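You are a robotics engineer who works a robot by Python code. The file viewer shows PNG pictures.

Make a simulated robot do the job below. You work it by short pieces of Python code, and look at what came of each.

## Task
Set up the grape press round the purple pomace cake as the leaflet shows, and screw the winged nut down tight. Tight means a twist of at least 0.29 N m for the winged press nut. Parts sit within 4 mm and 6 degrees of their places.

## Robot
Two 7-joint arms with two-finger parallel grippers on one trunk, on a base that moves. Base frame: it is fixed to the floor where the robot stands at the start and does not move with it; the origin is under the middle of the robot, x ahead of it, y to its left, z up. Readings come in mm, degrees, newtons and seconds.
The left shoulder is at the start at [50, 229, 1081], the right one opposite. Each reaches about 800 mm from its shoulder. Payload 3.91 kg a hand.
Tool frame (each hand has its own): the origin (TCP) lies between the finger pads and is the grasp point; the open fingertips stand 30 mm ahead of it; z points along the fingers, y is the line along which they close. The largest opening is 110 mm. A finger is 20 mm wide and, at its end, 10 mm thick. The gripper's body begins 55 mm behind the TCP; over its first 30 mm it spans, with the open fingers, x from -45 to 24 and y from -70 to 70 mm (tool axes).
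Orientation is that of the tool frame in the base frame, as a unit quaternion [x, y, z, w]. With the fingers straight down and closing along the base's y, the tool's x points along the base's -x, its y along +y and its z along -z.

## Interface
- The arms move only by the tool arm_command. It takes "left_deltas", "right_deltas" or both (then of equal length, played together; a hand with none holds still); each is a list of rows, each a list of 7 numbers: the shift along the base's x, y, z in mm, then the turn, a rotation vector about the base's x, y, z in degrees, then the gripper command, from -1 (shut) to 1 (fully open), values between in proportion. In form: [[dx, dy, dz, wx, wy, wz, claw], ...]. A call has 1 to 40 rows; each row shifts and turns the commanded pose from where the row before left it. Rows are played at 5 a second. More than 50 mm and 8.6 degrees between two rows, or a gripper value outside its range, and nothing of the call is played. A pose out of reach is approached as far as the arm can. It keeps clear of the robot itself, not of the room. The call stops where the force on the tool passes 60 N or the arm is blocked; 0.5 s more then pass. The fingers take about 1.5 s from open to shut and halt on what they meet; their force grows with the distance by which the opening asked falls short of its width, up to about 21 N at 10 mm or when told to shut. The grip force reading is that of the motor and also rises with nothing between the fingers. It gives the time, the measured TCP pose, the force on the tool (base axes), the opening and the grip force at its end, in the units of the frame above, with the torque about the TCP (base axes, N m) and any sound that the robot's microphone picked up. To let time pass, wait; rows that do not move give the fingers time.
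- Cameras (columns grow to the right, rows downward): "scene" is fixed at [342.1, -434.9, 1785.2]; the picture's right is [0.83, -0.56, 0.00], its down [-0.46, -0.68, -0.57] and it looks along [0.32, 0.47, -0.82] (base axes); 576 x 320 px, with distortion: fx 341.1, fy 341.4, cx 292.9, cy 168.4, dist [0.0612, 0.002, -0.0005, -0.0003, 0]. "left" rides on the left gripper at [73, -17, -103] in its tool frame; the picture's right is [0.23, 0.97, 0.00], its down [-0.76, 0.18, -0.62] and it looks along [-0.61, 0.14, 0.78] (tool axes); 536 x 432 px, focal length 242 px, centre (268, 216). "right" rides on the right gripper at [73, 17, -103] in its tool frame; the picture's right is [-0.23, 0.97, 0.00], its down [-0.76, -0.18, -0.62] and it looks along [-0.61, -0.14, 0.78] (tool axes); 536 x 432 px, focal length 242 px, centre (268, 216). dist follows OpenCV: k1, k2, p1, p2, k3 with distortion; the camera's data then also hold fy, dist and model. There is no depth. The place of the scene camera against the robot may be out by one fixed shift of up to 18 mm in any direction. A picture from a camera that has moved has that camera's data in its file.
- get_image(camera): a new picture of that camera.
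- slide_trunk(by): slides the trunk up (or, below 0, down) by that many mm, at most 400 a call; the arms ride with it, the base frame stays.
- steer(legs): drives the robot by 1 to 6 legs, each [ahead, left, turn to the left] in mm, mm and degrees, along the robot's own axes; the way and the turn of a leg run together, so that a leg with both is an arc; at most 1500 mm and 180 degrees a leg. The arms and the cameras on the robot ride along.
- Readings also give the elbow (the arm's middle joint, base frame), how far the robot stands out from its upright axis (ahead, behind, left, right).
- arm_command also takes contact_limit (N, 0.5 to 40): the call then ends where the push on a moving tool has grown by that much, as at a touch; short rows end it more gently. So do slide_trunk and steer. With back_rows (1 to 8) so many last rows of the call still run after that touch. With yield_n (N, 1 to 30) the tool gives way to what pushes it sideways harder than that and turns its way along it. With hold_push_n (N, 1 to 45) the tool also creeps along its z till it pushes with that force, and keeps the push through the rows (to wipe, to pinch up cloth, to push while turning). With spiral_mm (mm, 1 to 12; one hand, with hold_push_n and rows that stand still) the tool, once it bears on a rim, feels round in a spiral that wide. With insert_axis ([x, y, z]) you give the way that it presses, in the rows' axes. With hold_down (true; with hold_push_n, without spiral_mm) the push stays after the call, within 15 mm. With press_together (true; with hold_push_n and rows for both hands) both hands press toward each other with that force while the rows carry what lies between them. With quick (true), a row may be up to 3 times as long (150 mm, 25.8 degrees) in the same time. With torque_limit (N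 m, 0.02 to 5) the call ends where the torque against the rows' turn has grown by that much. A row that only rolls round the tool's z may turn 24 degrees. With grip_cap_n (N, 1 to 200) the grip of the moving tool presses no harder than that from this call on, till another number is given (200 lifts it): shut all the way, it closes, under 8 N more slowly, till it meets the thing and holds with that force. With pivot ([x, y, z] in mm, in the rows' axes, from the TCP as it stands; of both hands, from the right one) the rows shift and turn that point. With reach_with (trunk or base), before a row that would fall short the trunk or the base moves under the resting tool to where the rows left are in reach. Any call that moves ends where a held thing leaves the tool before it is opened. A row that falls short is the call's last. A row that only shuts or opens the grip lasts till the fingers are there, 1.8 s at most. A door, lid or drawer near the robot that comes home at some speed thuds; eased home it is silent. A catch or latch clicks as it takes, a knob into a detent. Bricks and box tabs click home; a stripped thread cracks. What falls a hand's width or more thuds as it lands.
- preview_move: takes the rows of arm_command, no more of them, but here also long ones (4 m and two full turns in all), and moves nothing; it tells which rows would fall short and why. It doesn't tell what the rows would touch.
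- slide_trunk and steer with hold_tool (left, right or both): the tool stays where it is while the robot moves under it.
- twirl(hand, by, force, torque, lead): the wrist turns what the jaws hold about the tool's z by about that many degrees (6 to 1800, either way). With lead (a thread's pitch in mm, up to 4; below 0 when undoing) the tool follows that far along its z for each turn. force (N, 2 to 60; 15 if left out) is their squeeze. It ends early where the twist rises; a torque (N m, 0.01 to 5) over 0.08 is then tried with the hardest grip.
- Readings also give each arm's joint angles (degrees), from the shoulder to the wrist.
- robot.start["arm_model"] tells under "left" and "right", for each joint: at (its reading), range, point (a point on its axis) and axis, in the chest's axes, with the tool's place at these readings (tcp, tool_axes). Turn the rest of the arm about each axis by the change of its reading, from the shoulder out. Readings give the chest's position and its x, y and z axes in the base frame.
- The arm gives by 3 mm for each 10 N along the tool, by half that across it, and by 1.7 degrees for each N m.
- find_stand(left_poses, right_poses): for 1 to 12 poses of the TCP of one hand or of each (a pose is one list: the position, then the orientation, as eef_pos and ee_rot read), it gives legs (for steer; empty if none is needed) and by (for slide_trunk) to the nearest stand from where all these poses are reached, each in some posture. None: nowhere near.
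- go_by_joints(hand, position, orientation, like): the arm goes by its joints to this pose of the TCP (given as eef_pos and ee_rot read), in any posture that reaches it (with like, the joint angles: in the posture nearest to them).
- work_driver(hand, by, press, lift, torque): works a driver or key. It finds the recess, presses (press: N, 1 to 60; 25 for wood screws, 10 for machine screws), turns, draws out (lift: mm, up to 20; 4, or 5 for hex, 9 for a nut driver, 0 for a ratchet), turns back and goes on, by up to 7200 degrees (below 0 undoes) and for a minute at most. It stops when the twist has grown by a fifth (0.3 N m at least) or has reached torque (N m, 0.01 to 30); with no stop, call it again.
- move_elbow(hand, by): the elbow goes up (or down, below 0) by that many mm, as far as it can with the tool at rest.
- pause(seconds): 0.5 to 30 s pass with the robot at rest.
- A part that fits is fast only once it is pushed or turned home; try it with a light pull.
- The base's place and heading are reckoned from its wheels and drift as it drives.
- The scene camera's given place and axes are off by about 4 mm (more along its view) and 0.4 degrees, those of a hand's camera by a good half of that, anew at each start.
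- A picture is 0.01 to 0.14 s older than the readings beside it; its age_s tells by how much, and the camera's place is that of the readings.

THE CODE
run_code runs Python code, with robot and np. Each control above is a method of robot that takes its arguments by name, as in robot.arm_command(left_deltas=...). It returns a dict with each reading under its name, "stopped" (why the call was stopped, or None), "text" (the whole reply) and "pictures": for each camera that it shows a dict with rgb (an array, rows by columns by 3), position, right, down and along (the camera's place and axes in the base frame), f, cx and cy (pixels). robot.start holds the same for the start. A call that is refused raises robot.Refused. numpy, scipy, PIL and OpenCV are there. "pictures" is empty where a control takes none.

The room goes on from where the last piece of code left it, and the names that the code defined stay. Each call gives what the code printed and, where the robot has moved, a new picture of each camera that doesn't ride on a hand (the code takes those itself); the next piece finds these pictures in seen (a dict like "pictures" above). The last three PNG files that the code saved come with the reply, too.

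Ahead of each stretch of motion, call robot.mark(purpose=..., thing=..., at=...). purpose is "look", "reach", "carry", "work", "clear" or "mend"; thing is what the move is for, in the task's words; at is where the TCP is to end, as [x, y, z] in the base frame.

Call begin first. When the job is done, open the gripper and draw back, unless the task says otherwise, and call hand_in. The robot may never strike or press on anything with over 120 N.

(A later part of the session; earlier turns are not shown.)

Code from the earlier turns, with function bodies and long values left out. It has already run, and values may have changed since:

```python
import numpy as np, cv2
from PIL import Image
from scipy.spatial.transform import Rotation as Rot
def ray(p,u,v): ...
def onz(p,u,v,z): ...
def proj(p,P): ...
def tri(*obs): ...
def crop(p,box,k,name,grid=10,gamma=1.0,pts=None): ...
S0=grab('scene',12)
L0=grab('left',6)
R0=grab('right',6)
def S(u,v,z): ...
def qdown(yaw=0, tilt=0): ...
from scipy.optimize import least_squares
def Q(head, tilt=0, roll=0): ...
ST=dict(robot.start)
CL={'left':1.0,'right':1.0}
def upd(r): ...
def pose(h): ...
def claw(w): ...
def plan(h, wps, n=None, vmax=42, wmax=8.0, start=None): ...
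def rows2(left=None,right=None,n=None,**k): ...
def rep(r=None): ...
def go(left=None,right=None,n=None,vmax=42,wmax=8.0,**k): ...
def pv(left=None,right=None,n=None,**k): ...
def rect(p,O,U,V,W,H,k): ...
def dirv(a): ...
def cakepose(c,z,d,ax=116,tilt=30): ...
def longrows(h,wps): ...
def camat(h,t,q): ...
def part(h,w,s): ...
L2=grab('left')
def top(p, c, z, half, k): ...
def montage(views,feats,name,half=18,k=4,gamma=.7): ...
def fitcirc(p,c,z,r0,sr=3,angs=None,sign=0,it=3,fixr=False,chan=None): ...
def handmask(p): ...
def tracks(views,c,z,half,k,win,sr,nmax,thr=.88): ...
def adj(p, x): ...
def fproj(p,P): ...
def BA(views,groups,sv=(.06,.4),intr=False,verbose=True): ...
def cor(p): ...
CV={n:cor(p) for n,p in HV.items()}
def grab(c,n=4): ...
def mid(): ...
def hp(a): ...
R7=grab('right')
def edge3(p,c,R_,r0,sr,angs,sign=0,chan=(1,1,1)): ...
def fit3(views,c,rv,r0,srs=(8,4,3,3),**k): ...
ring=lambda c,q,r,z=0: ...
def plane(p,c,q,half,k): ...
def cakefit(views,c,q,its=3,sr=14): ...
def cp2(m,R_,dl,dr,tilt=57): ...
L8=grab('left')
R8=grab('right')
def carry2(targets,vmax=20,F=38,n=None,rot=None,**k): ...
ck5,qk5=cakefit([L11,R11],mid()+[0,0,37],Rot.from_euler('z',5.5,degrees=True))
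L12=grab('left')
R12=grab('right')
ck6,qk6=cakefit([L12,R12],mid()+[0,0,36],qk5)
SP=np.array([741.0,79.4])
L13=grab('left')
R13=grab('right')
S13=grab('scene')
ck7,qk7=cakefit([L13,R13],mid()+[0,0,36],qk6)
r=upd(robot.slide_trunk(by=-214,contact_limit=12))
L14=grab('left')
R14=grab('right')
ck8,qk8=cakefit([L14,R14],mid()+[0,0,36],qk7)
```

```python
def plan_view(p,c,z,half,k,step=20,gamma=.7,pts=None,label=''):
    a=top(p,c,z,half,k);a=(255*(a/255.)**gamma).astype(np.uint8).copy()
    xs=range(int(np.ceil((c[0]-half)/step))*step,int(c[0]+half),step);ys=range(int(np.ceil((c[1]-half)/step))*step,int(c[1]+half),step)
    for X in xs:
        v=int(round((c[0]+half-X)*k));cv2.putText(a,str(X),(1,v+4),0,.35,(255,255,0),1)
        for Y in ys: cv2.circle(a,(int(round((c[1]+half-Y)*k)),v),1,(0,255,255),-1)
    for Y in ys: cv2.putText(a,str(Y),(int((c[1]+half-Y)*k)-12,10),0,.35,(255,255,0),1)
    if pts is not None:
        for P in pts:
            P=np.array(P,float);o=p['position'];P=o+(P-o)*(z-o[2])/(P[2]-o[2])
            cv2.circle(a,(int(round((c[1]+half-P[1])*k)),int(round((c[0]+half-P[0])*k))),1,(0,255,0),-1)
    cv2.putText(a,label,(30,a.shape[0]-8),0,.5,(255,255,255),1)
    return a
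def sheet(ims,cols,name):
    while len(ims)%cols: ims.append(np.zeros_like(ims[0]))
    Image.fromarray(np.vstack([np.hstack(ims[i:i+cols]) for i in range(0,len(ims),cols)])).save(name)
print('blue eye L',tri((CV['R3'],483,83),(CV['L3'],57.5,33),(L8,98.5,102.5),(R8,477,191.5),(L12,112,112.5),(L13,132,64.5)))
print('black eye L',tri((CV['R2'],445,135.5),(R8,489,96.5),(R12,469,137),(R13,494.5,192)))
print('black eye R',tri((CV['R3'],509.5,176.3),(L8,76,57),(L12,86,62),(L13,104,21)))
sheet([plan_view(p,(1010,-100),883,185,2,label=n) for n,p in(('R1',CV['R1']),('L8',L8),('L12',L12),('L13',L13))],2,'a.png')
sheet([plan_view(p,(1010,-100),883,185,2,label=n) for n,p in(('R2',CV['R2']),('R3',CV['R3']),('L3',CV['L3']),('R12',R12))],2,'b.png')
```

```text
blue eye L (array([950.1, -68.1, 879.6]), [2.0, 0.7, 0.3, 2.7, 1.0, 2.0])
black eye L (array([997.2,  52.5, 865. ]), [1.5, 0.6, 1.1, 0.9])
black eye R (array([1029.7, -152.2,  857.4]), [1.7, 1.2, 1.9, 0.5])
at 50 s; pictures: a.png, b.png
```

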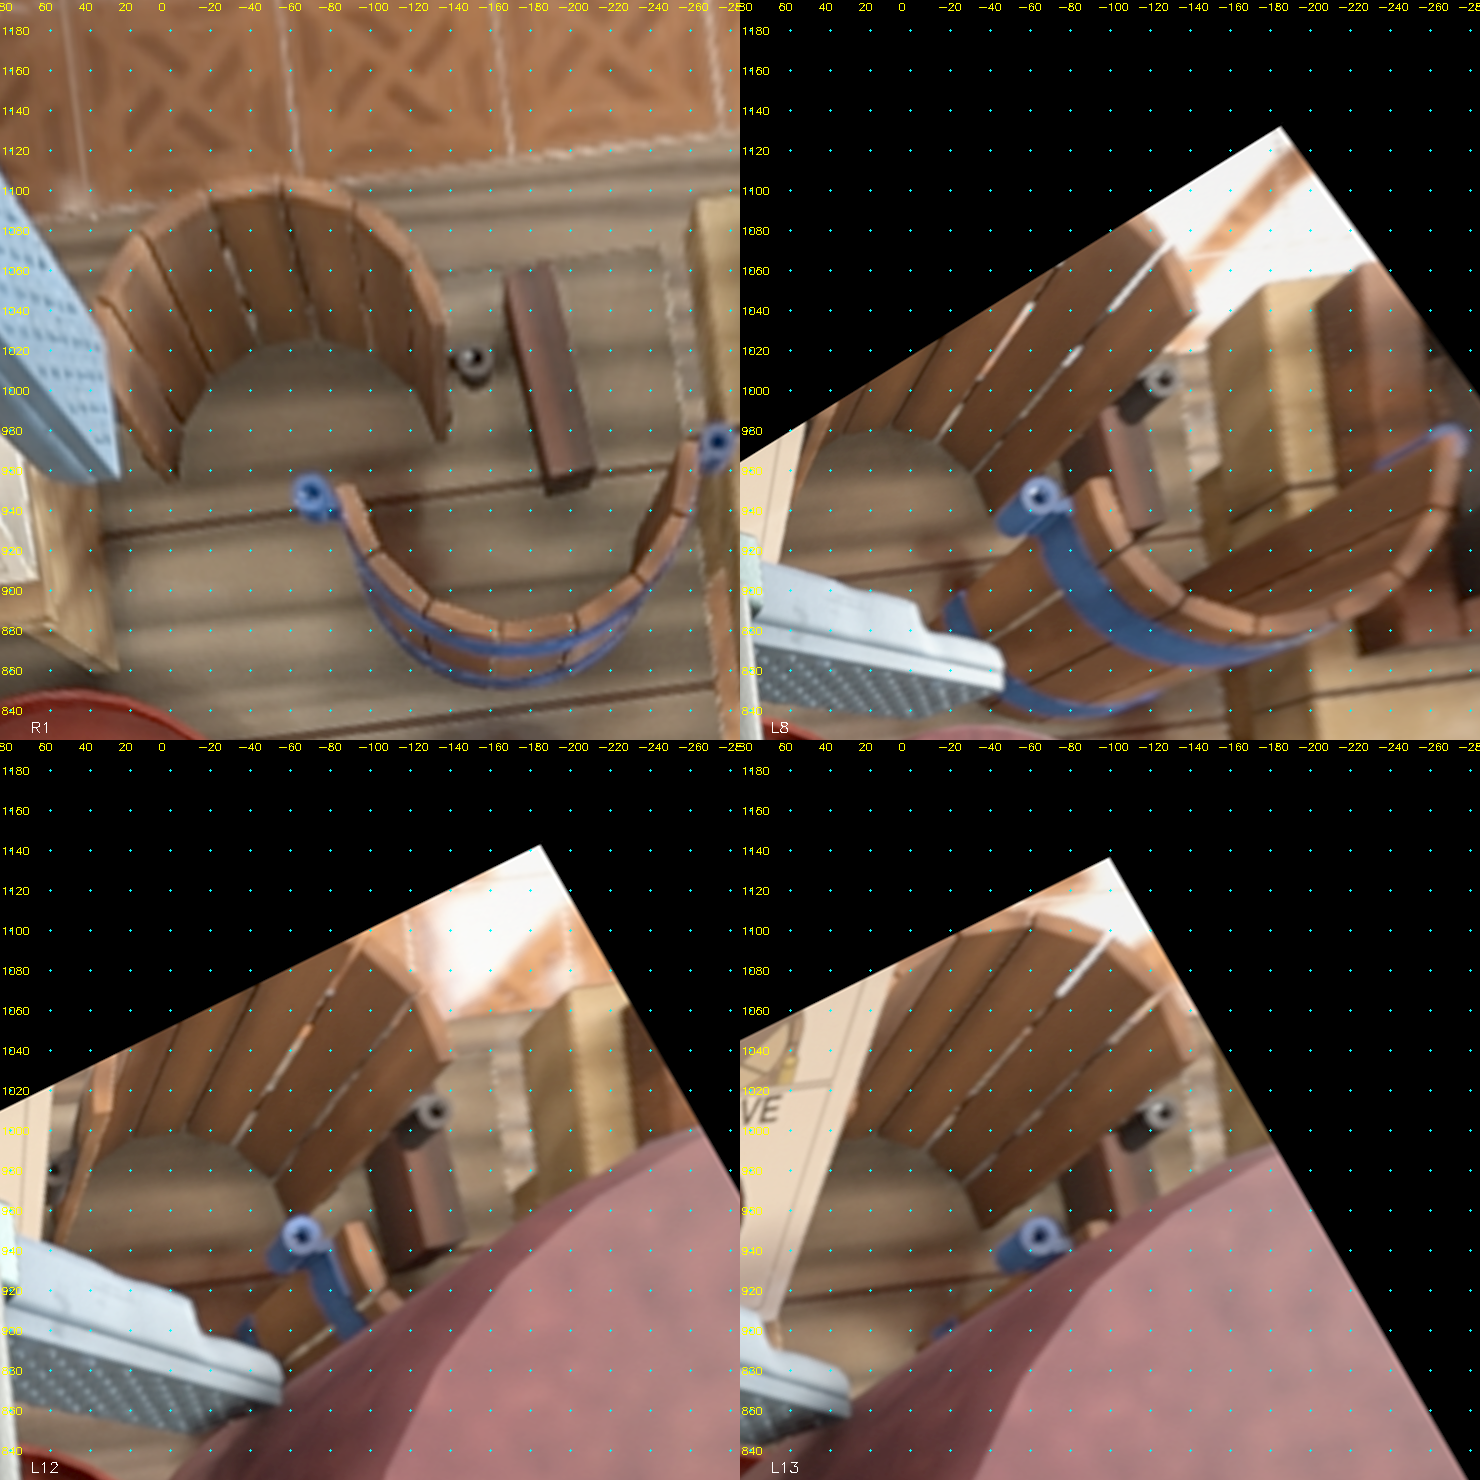

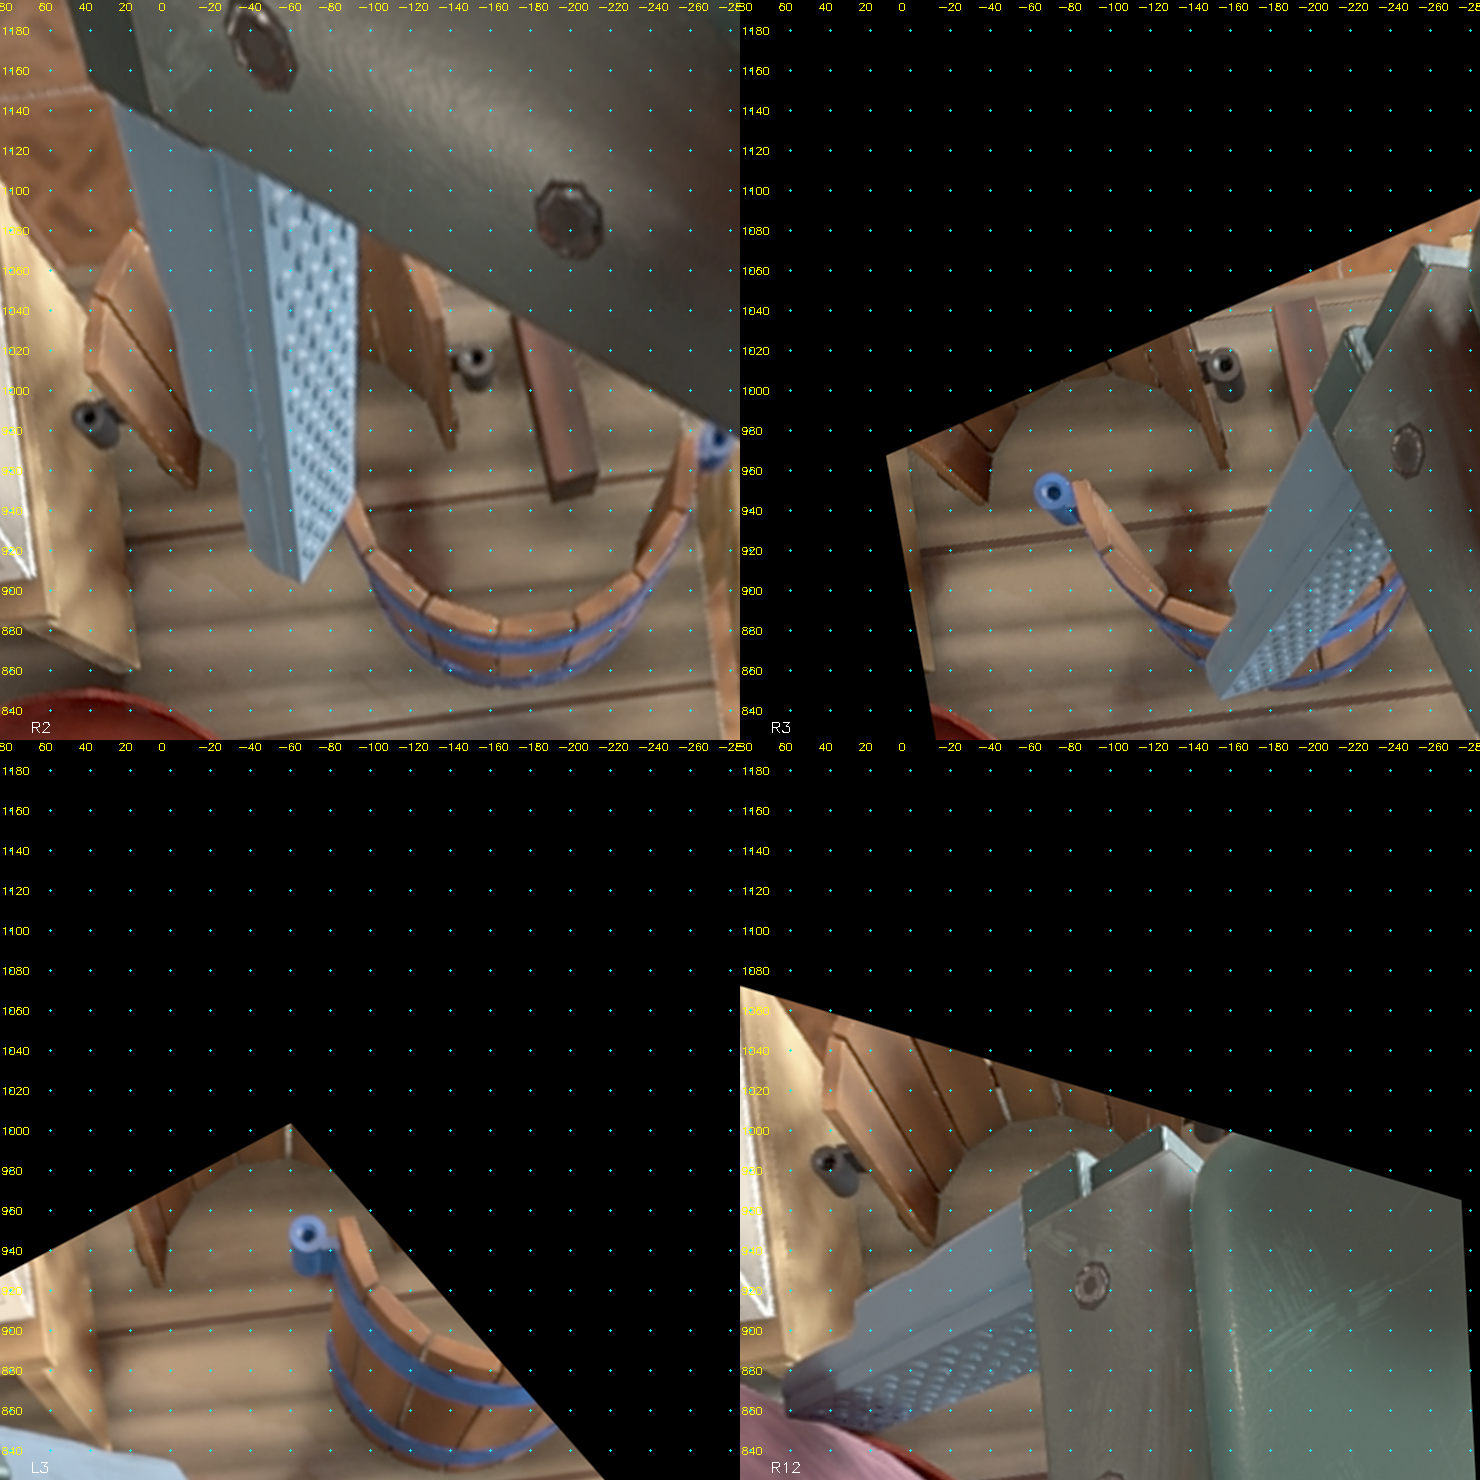

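```python
crop(R7,(0,0,220,240),4,'a.png',grid=20,gamma=.6)
crop(L13,(320,110,536,290),4,'b.png',grid=20,gamma=.6)
S14=grab('scene')
crop(S13,(80,120,340,320),4,'c.png',grid=20,gamma=.6)
for hd in(96.7,):
    r=robot.find_stand(right_poses=[[1103,-39,902]+list(Q(hd).as_quat())]);print(r['text'])
    r=robot.find_stand(right_poses=[[1103,-39,902]+list(Q(hd).as_quat()),[1103,-39,1030]+list(Q(hd).as_quat()),[826,89,942]+list(Q(hd).as_quat())]);print(r['text'])
print(ST['stands out'],ST['trunk travel left (down, up)'])
```

```text
legs: [[0.0, 0.0, 60.0]]
by: 0.0
legs: [[0.0, 0.0, 60.0]]
by: 0.0
[491.0, 295.0, 541.0, 534.0] [-273.0, 230.0]
at 50 s; pictures: scene, a.png, b.png, c.png
```

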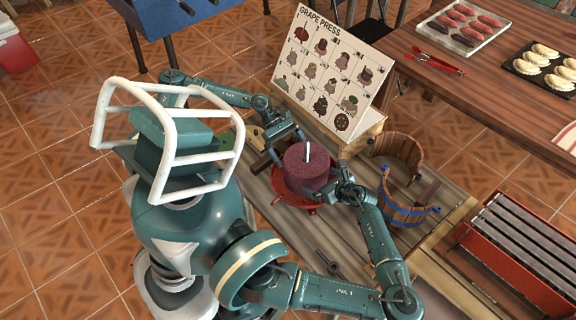

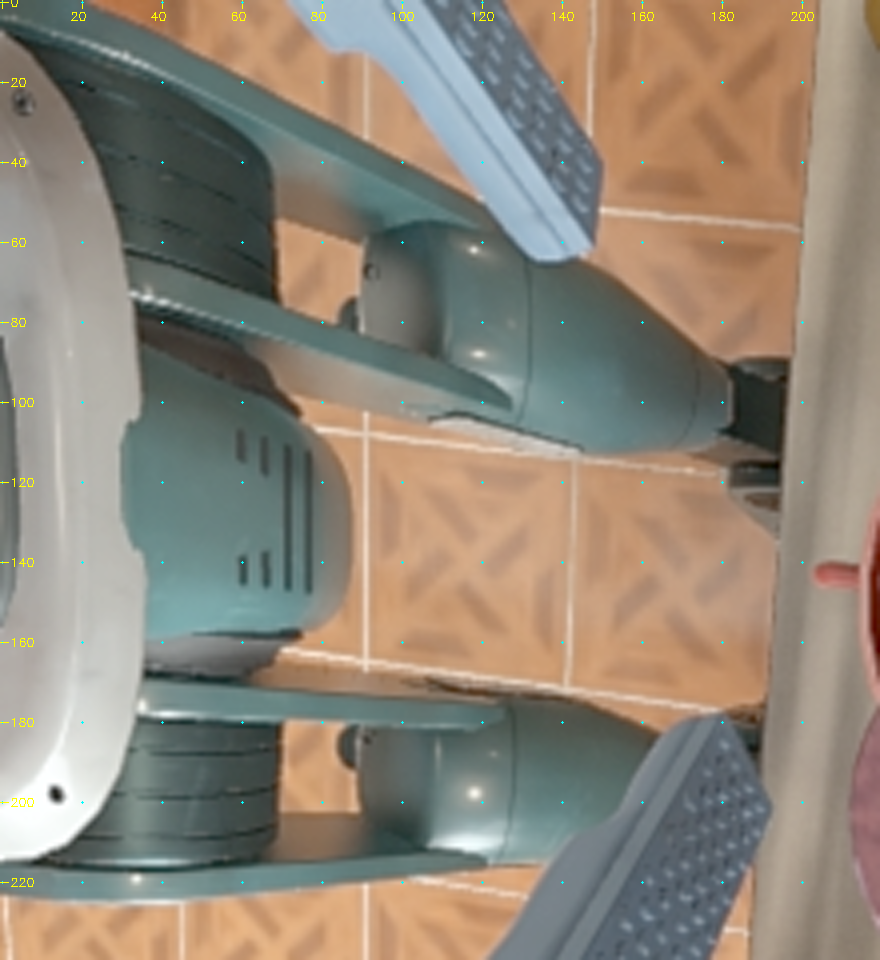

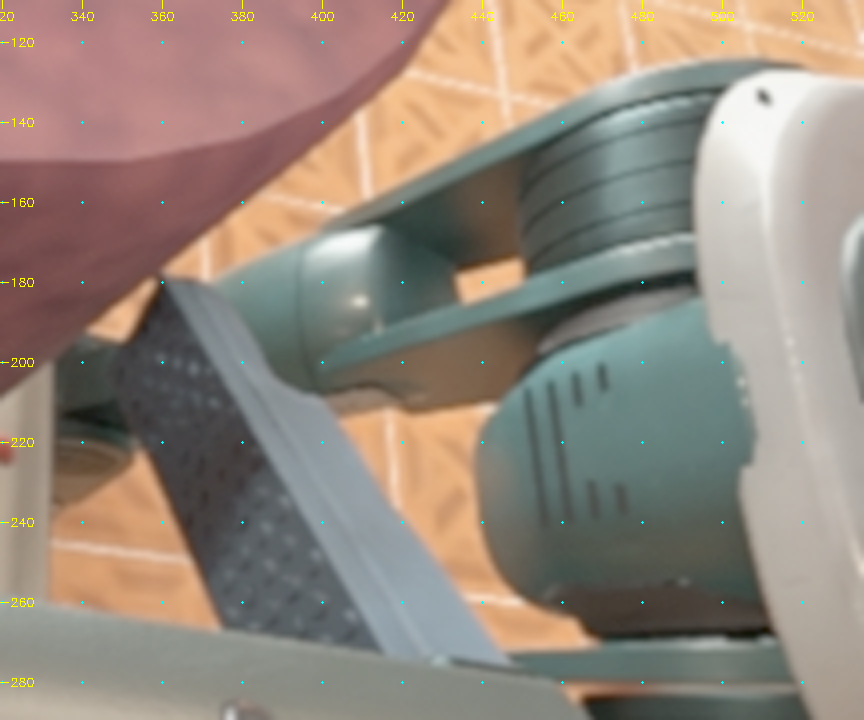

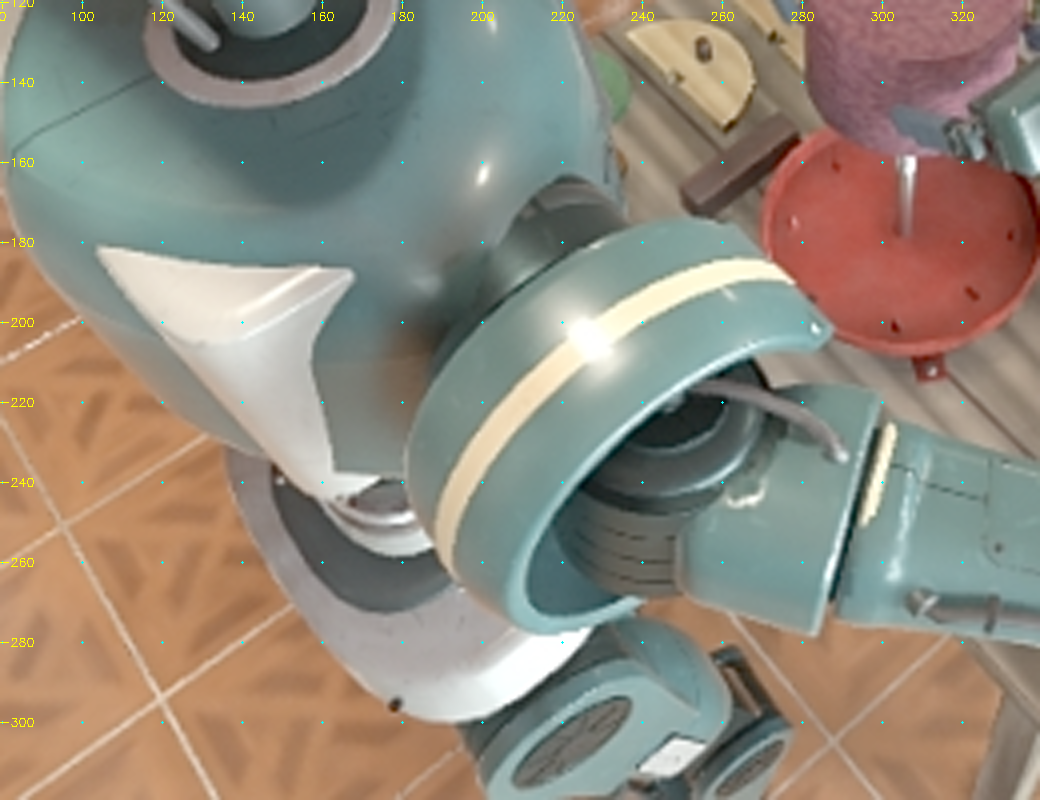

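```python
Lx=dict(L13);Lx['position']=L13['position']-[0,0,35.5]
Sx=dict(S13);Sx['position']=S13['position']-[0,0,35.5]
def chest(P): return Rot.from_euler('z',-6.7,degrees=True).apply(P-[329,18,1231]).round()
for n,o in dict(screw=((R7,14,198),(Lx,510.5,133.5)),vent=((R7,76.5,147.5),(Lx,451.5,207)),hipR=((R7,69,213),(Lx,450,156)),notch=((R7,33,135),(Lx,499,194)),thigh=((R7,126,179),(Lx,402,198))).items():
    P,e=tri(*o);print(n,P,e,chest(P))
for z in(600,700,800,850): print(z,'skirt edge',chest(onz(R7,25,205,z)),chest(onz(R7,36,150,z)),'hip plate',chest(onz(R7,35,225,z)),chest(onz(R7,120,216,z)))
print('edge',onz(R7,204,5,768),onz(R7,187,235,768))
```

```text
screw [374.3 -98.3 925.9] [6.4, 6.4] [  31. -121. -305.]
vent [372.3 -10.1 825.5] [7.3, 7.3] [  40.  -33. -406.]
hipR [ 327.5 -157.8  782.6] [6.0, 6.0] [ -22. -174. -448.]
notch [384.3   1.1 911.8] [8.0, 8.0] [  53.  -23. -319.]
thigh [390.3 -64.9 713. ] [1.4, 1.4] [  51.  -89. -518.]
600 skirt edge [-365. -230. -631.] [-321.  -57. -631.] hip plate [-332. -288. -631.] [ -49. -214. -631.]
700 skirt edge [-241. -198. -531.] [-204.  -53. -531.] hip plate [-213. -248. -531.] [  27. -185. -531.]
800 skirt edge [-116. -167. -431.] [ -86.  -48. -431.] hip plate [ -94. -208. -431.] [ 103. -157. -431.]
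850 skirt edge [ -54. -152. -381.] [ -27.  -46. -381.] hip plate [ -34. -188. -381.] [ 141. -142. -381.]
edge [528.76231725 300.18972209 768.        ] [ 583.83160322 -136.37472576  768.        ]
at 50 s; pictures: none, as the robot has not moved
```

```python
AM=robot.start['arm_model']
def fk(h,q):
    m=AM[h];R_=np.eye(3);t=np.zeros(3);el=None
    for i in range(7):
        p=np.array(m['point'][i]);ax=np.array(m['axis'][i]);ax=ax/np.linalg.norm(ax)
        if i==3: el=R_@p+t
        Ri=cv2.Rodrigues(ax*np.radians(q[i]-m['at'][i]))[0];t=R_@(p-Ri@p)+t;R_=R_@Ri
    return R_@np.array(m['tcp'])+t,R_@np.array(m['tool_axes']).T,el
def ik(h,P,q,stand,q0=None):
    B=Rot.from_euler('z',stand[3],degrees=True);Pl=B.inv().apply(np.array(P,float)-stand[:3]);Rl=(B.inv()*q).as_matrix()
    rg=np.array(AM[h]['range']);q0=np.clip(np.array(ST[h+'_joint angles'] if q0 is None else q0,float),rg[:,0]+1,rg[:,1]-1);mid_=rg.mean(1);hw=np.diff(rg)[:,0]/2
    def f(x):
        p,R_,e=fk(h,x);return np.r_[p-Pl,200*cv2.Rodrigues(R_@Rl.T)[0].ravel(),1.0*((x-mid_)/hw)**4,.002*(x-q0)]
    s=least_squares(f,q0,bounds=(rg[:,0],rg[:,1]))
    return s.x.round(),round(float(np.linalg.norm(s.fun[:6])),1),(B.apply(fk(h,s.x)[2])+stand[:3]).round()
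print(fk('right',ST['right_joint angles'])[0],Rot.from_euler('z',-6.7,degrees=True).apply(pose('right')[0]-ST['chest position']))
for stand in([400,70,1185,22],[385,60,1185,28]):
    stand=np.array(stand,float);print(stand)
    for nm,h,P,hd in[('blk','right',(1103,-39,902),97),('blkUp','right',(1095,-45,1050),97),('blkPl','right',(826,89,942),97),('blue','right',(879,-182,902),97),('bluePl','right',(656,69,942),97),('blueUp','right',(640,40,1070),97),('pin','right',(735,-286,850),60),('pinL','right',(729,182,1000),60),('b2','right',(1060,-190,800),7),('nut','right',(633,-222,800),7),('nutPl','right',(741,79,1040),7),('brd','left',(815,355,815),-83),('brdPl','left',(785,84,1000),-83),('wash','left',(574,316,800),-30),('washPl','left',(741,79,1040),-30)]:
        print('  ',nm,*ik(h,P,Q(hd),stand))
```

```text
[ 413.98018568  -68.7801088  -181.11858188] [ 413.57387364  -69.51672275 -179.83      ]
[ 400.   70. 1185.   22.]
   blk [ 83.  34. -96.  42. -86.  79. -67.] 0.0 [ 838. -168. 1149.]
   blkUp [ 102.   38. -104.   49.  -79.   91.  -64.] 0.0 [ 832. -190. 1232.]
   blkPl [  92.   41. -103.  114.  -93.   79.   -2.] 0.0 [ 832. -206. 1190.]
   blue [  90.   86. -108.  115.  -98.   74.  -46.] 0.0 [ 685. -394. 1179.]
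   bluePl [  93.   32. -106.  142. -101.   79.   36.] 0.0 [ 840. -161. 1191.]
   blueUp [101.  36. -78. 144. -68.  94.  35.] 12.8 [ 833. -183. 1237.]
   pin [  30.  113.  -82.  129. -108.   40.  -11.] 0.0 [ 597. -414. 1275.]
   pinL [ 103.   20. -102.  115.  -82.   79.   55.] 0.0 [ 835.  -94. 1247.]
   b2 [ 69.  53. -95.  52. -87.  66.  14.] 0.0 [ 797. -269. 1112.]
   nut [  33.  101. -105.  141. -154.   44.   83.] 0.0 [ 623. -419. 1217.]
   nutPl [ 112.   40. -103.  130.  -76.   81.  102.] 0.0 [ 818. -208. 1273.]
   brd [  73.   25.  -98.   80. -103.   73.  -46.] 0.0 [ 575.  509. 1099.]
   brdPl [ 99.  -8. -98.  85. -80.  81. -13.] 0.0 [ 663.  355. 1232.]
   wash [  57.   50. -101.  131. -131.   78.   36.] 0.0 [ 441.  575. 1063.]
   washPl [108.  -6. -98.  95. -72.  79.  46.] 0.0 [ 651.  361. 1279.]
[ 385.   60. 1185.   28.]
   blk [ 82.  42. -94.  45. -88.  79. -66.] 0.0 [ 840. -174. 1148.]
   blkUp [ 102.   45. -104.   52.  -80.   91.  -63.] 0.0 [ 835. -195. 1230.]
   blkPl [  92.   48. -103.  115.  -93.   79.   -1.] 0.0 [ 835. -206. 1190.]
   blue [  86.   93. -104.  115.  -98.   73.  -46.] 0.0 [ 683. -393. 1180.]
   bluePl [  91.   39. -106.  144. -101.   81.   36.] 0.0 [ 845. -159. 1185.]
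   blueUp [ 95.  41. -73. 144. -68.  99.  37.] 17.4 [ 842. -169. 1214.]
   pin [  27.  117.  -86.  129. -108.   33.   -9.] 0.0 [ 622. -396. 1296.]
   pinL [ 100.   27. -100.  116.  -84.   81.   56.] 0.0 [ 842.  -93. 1234.]
   b2 [ 67.  59. -93.  53. -86.  65.  14.] 0.0 [ 799. -270. 1116.]
   nut [  39.  104. -115.  141. -158.   42.   88.] 0.0 [ 641. -408. 1226.]
   nutPl [ 111.   47. -103.  131.  -77.   83.  103.] 0.0 [ 824. -208. 1263.]
   brd [  79.   13. -108.   67.  -93.   67.  -54.] 0.0 [ 563.  471. 1121.]
   brdPl [ 97. -15. -97.  76. -81.  84. -21.] 0.0 [ 626.  337. 1221.]
   wash [  62.   43. -102.  124. -126.   77.   30.] 0.0 [ 414.  558. 1068.]
   washPl [107. -12. -96.  87. -73.  81.  38.] 0.0 [ 614.  349. 1269.]
at 50 s; pictures: none, as the robot has not moved
```

```python
def go(left=None,right=None,n=None,vmax=42,wmax=8.0,**k):
    d=rows2(left,right,n,vmax=vmax,wmax=wmax)
    r=upd(robot.arm_command(**d,**k))
    for h in('left','right'):
        if h+'_deltas' in d: CL[h]=d[h+'_deltas'][-1][6]
    rep(r);return r
def drive(x,y,hd,**k):
    x0,y0,h0=ST['robot x, y, heading'];t=hd-h0
    v=Rot.from_euler('z',-(h0+t/2),degrees=True).apply([x-x0,y-y0,0])/np.sinc(np.radians(t)/2/np.pi)
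    r=upd(robot.steer(legs=[[float(v[0]),float(v[1]),float(t)]],**k));rep(r);return r
robot.mark(purpose='clear',thing='purple pomace cake',at=[830,-235,930])
pl,ql=pose('left');pr,qr=pose('right')
go(left=[(pl+28*dirv(95)+[0,0,1],None,None),((722,290,925),None,None)],
   right=[(pr-28*dirv(95)+[0,0,1],None,None),((765,-110,915),Q(91,35),claw(85)),((830,-235,930),Q(81.5),claw(40))],vmax=25)
L15=grab('left');R15=grab('right')
robot.mark(purpose='reach',thing='basket half with black hoops',at=[1103,-39,902])
r=upd(robot.slide_trunk(by=130))
L16=grab('left');R16=grab('right')
drive(400,70,22)
L17=grab('left');R17=grab('right')
Image.fromarray(np.vstack([L17['rgb'][:280],R17['rgb'][:280]])).resize((1072,1120),Image.BICUBIC).save('a.png')
Image.fromarray(np.vstack([L15['rgb'][:280],R15['rgb'][:280]])).resize((1072,1120),Image.BICUBIC).save('b.png')
```

```text
stopped: None | t 52.8
left [720.5 273.6 926.1] z [ 0.073 -0.837 -0.542] x [ 0.051 -0.54   0.84 ] F [0.4, 0.5, -0.5] T [0.01, 0.02, -0.03] w 110.0 0.0 
   J [80.8, 72.1, -83.0, 106.1, -40.0, 62.6, -71.8] elb [429.8, 552.5, 1034.2]
right [ 825.7 -220.4  927.8] z [-0.008  0.019 -1.   ] x [0.159 0.987 0.018] F [-0.5, 0.3, 0.3] T [-0.01, 0.02, 0.01] w 39.9 0.0 
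   J [107.0, 57.4, -100.3, 98.7, -79.2, 92.2, -33.5] elb [610.1, -430.8, 1102.9]
base [328.6, 15.6, 6.8] chest [328.7, 18.8, 1050.2]
>> left joints allow a turn about the tool's z of: [100.0, -260.0]
>> right joints allow a turn about the tool's z of: [210.0, -140.0]
stopped: stopped in leg 1: the robot was blocked (the scanner: something stands in the base's way); the commanded pose is now the measured one | t 58.2
left [ 720.2  343.7 1055.8] z [ 0.18  -0.822 -0.541] x [ 0.119 -0.527  0.841] F [-0.1, -0.6, 0.2] T [-0.02, 0.03, 0.0] w 110.0 0.0 
   J [80.3, 72.0, -82.8, 106.2, -40.2, 62.5, -72.0] elb [398.6, 586.3, 1162.9]
right [ 887.4 -132.1 1056.9] z [-0.01   0.021 -1.   ] x [0.031 0.999 0.021] F [-0.1, -0.1, -0.3] T [0.02, -0.01, 0.02] w 39.9 0.1 
   J [107.1, 57.4, -100.8, 98.8, -79.3, 91.7, -33.4] elb [702.0, -371.0, 1231.7]
base [363.9, 41.4, 14.0] chest [364.7, 41.3, 1182.6]
>> stops so far: 1
>> stopped in leg 1: the robot was blocked (the scanner: something stands in the base's way); the commanded pose is now the measured one
at 58 s; pictures: scene, a.png, b.png
```

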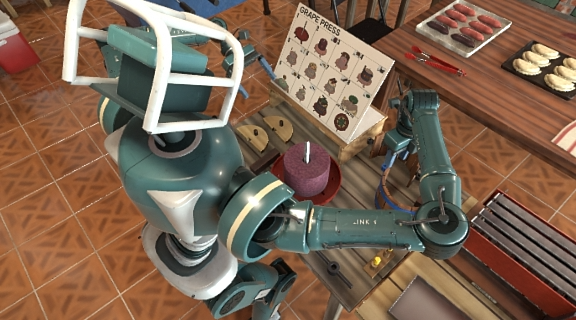

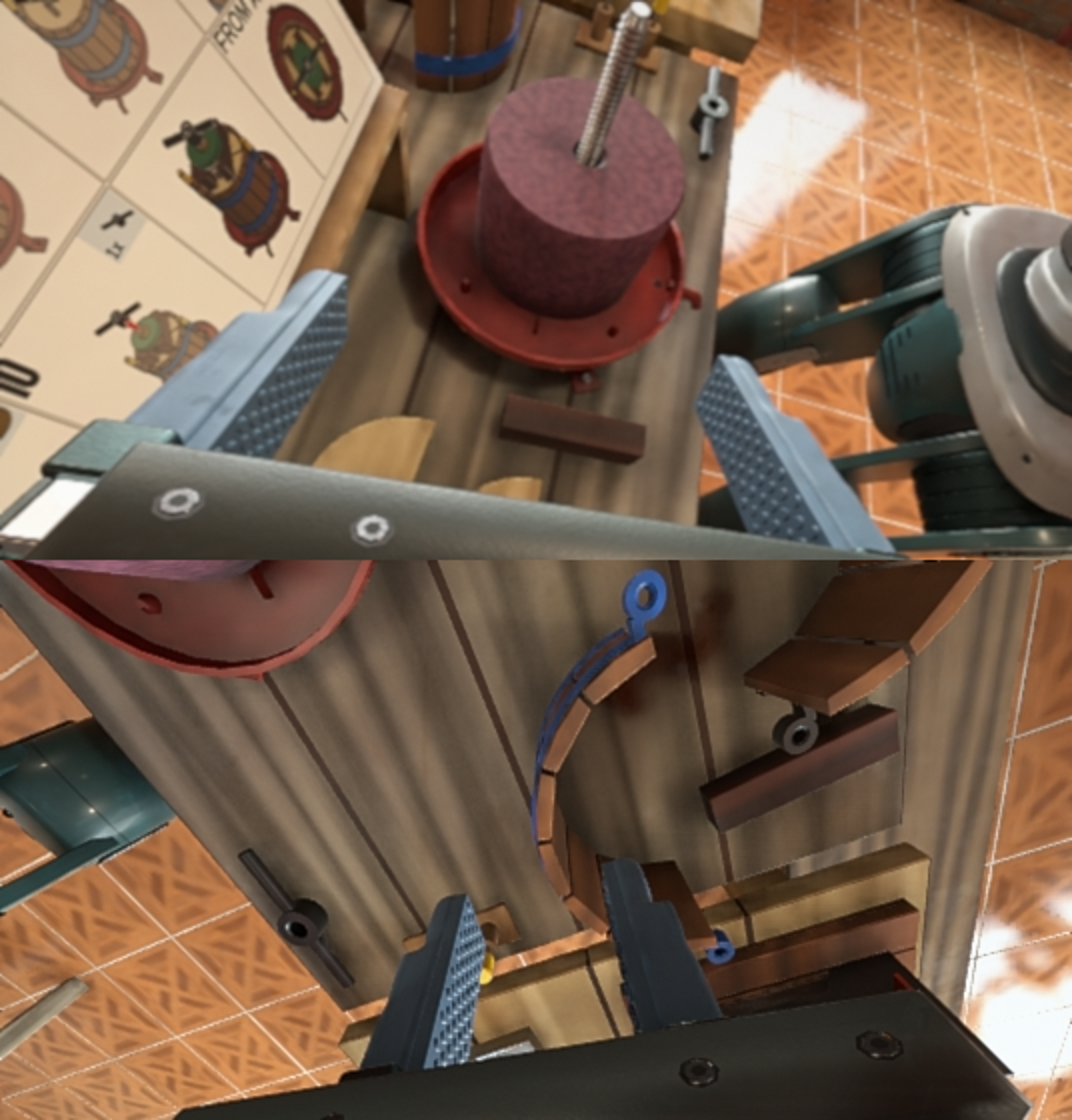

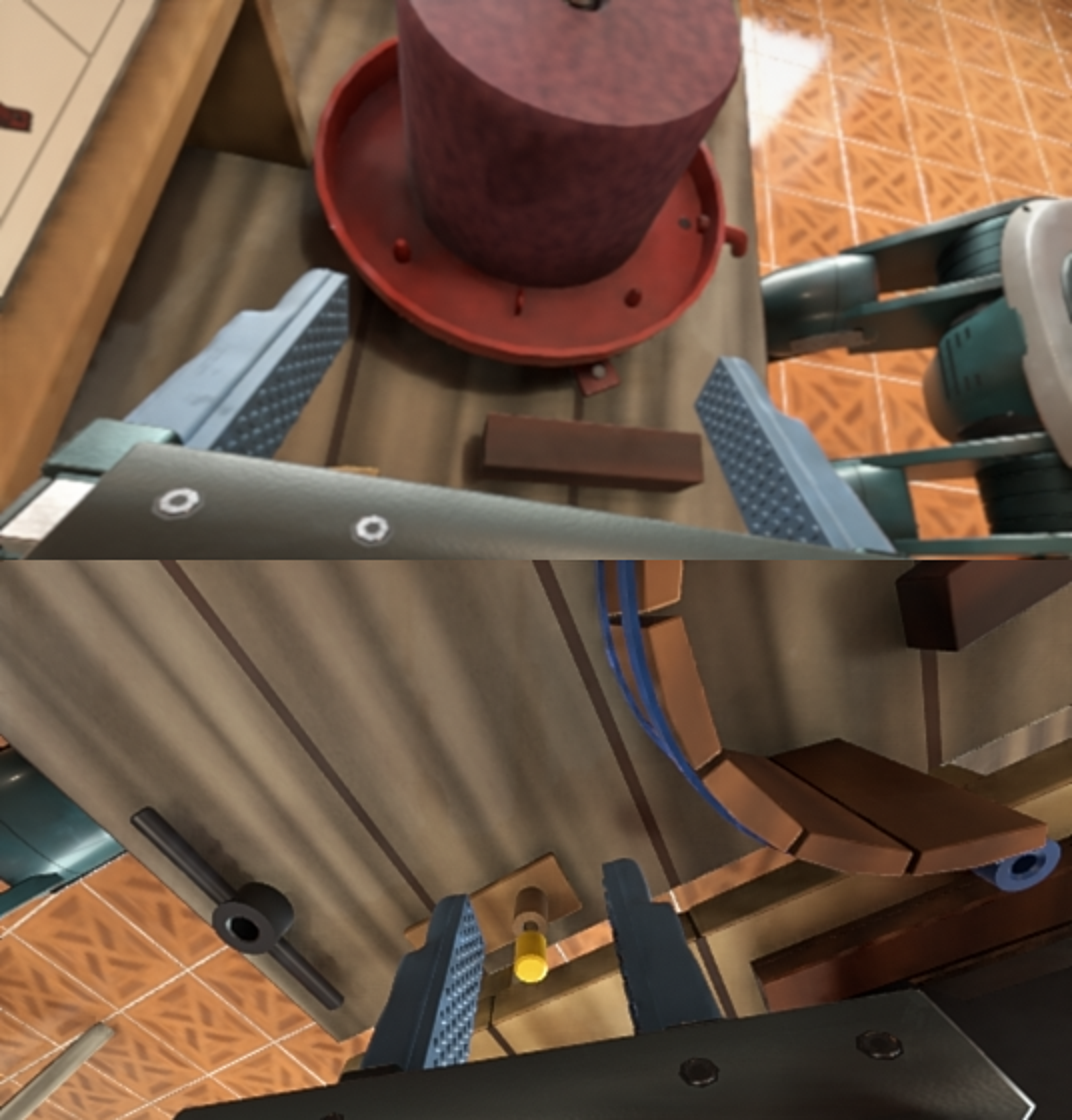

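```python
for hd in(30,33,36): print(hd,[ik('right',P,Q(97),np.array([364,41,1183,hd]))[:2] for P in((1103,-39,902),(1095,-42,1040))])
r=upd(robot.steer(legs=[[0,0,19]]));rep(r)
L18=grab('left');R18=grab('right')
Image.fromarray(np.vstack([L18['rgb'][:280],R18['rgb'][:280]])).resize((1072,1120),Image.BICUBIC).save('a.png')
pv(right=[((1103,-39,1010),Q(96.7),None),((1103,-39,902),None,None)])
```

```text
30 [(array([ 81.,  37., -92.,  34., -88.,  80., -71.]), 0.0), (array([ 100.,   42., -102.,   43.,  -81.,   91.,  -66.]), 0.0)]
33 [(array([ 83.,  44., -96.,  41., -85.,  78., -68.]), 0.0), (array([ 101.,   48., -103.,   49.,  -82.,   91.,  -64.]), 0.0)]
36 [(array([ 82.,  51., -95.,  47., -86.,  78., -65.]), 0.0), (array([ 102.,   54., -103.,   54.,  -83.,   92.,  -62.]), 0.0)]
stopped: stopped in leg 1: the robot was blocked (the scanner: something stands in the base's way); the commanded pose is now the measured one | t 60.6
left [ 706.5  357.3 1054.6] z [ 0.21  -0.814 -0.541] x [ 0.139 -0.523  0.841] F [0.5, 0.0, 0.0] T [0.02, 0.04, 0.02] w 110.0 0.1 
   J [80.3, 72.0, -82.8, 106.2, -40.2, 62.5, -72.0] elb [375.0, 585.0, 1163.5]
right [ 892.6 -111.6 1058.4] z [-0.011  0.02  -1.   ] x [-0.006  1.     0.02 ] F [0.4, 0.4, 0.3] T [0.02, -0.03, 0.0] w 39.9 0.0 
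   J [107.1, 57.4, -100.8, 98.8, -79.3, 91.7, -33.4] elb [715.3, -357.2, 1233.6]
base [368.8, 40.7, 16.2] chest [364.7, 41.3, 1182.6]
>> stops so far: 2
>> stopped in leg 1: the robot was blocked (the scanner: something stands in the base's way); the commanded pose is now the measured one
12 rows: right hand would fall short: row 6, 7, 8, 12 (row 6: the arm is stretched; short by 13.0 mm and 0.0 degrees; no clear posture reaches the last pose from here; it does with the base 100.0 mm ahead and 0.0 to the left; it does with the tool turned by [4.0, -30.0, 0.0] degrees about the base axes; with reach_with the robot looks for a place from which the rows are in reach)
at 61 s; pictures: scene, a.png
```

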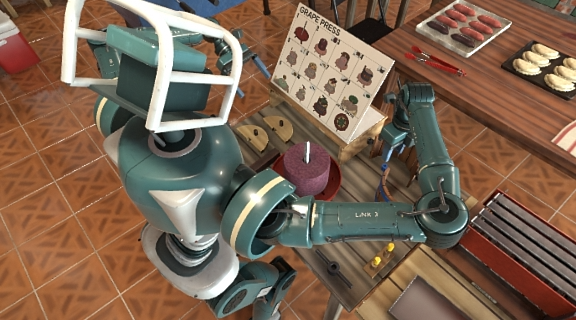

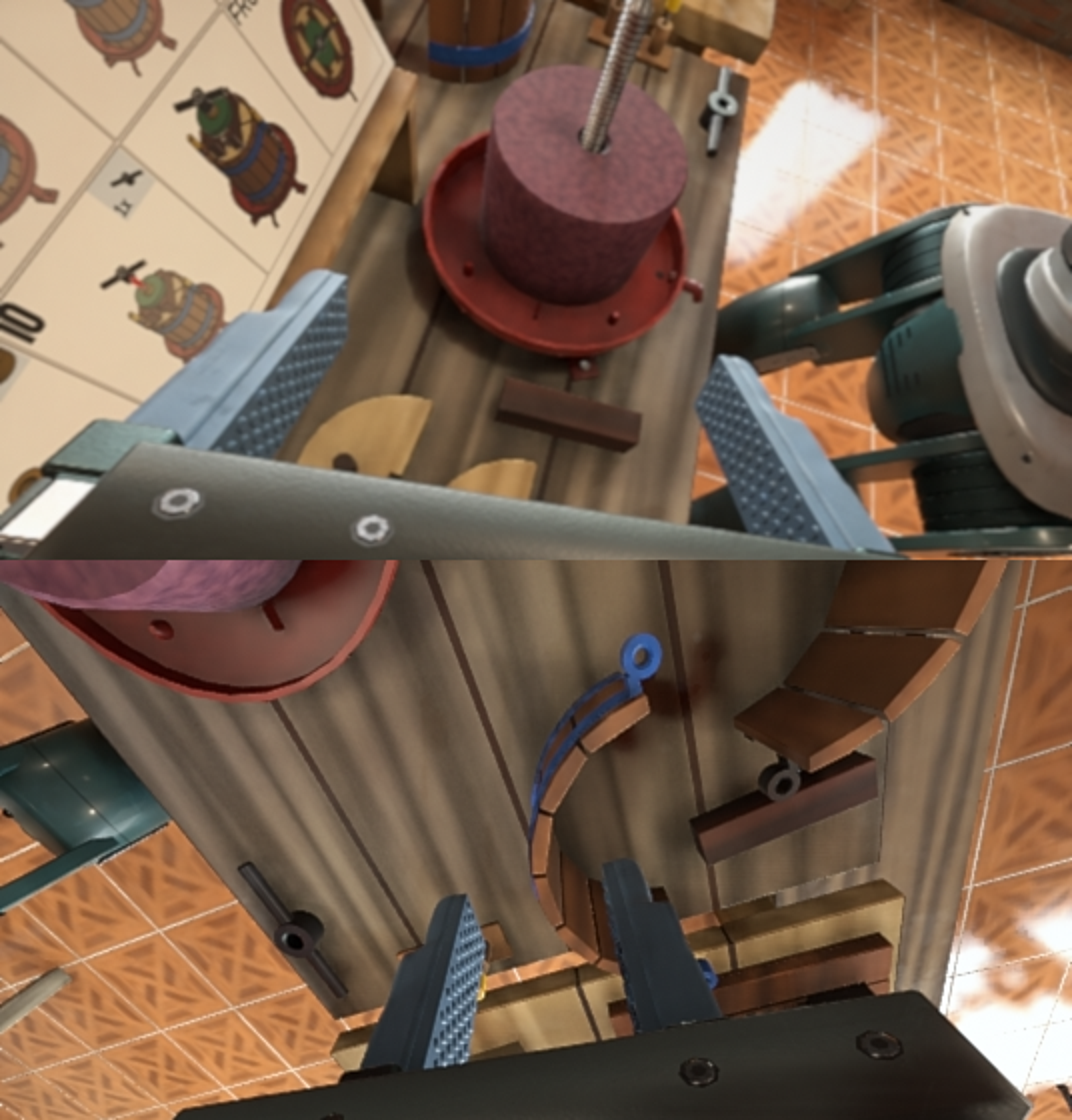

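```python
crop(L2,(280,0,536,200),4,'a.png',grid=20,gamma=.6)
for z in(60,150,300,450): print(z,[chest(onz(CV['L2'],u,v,z))[:2] for u,v in((305,40),(316,77),(332,120),(350,154))])
Image.fromarray(np.vstack([L0['rgb'][:220],R0['rgb'][:220]])).resize((1072,880),Image.BICUBIC).save('b.png')
print('left leg',tri((L0,301,127),(R0,415,43)),tri((L0,319,189),(R0,505,52)),tri((L0,319,189),(S0,238,188)))
for z in(400,500,600,700): print(z,onz(L0,319,189,z).round(),onz(R0,500,52,z).round(),S(238,190,z),'right leg',onz(R0,276,135,z).round())
S18=grab('scene');crop(S18,(130,200,360,320),5,'c.png',grid=20,gamma=.6)
for P in((1103,-39,902),):
    print(robot.find_stand(right_poses=[list(P)+list(Q(96.7).as_quat())])['text'])
```

```text
60 [array([  93., -253.]), array([ 103., -102.]), array([102., 100.]), array([ 78., 289.])]
150 [array([ 106., -238.]), array([115., -98.]), array([115.,  90.]), array([ 92., 266.])]
300 [array([ 129., -212.]), array([137., -90.]), array([136.,  74.]), array([116., 228.])]
450 [array([ 151., -186.]), array([158., -82.]), array([157.,  58.]), array([140., 189.])]
left leg (array([595. , 376.9, -40. ]), [10.9, 10.9]) (array([614.6, 385.3, 488.2]), [30.4, 30.4]) (array([592.6, 359.6, 542.1]), [28.9, 28.9])
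400 [693. 441. 400.] [610. 411. 400.] [598. 407. 400.] right leg [ 696. -250.  400.]
500 [638. 403. 500.] [584. 336. 500.] [580. 346. 500.] right leg [ 660. -245.  500.]
600 [582. 364. 600.] [559. 260. 600.] [561. 285. 600.] right leg [ 624. -240.  600.]
700 [526. 326. 700.] [533. 184. 700.] [543. 225. 700.] right leg [ 588. -235.  700.]
legs: [[0.0, -75.0, 0.0], [0.0, 0.0, 60.0]]
by: -300.0
at 61 s; pictures: scene, a.png, b.png, c.png
```

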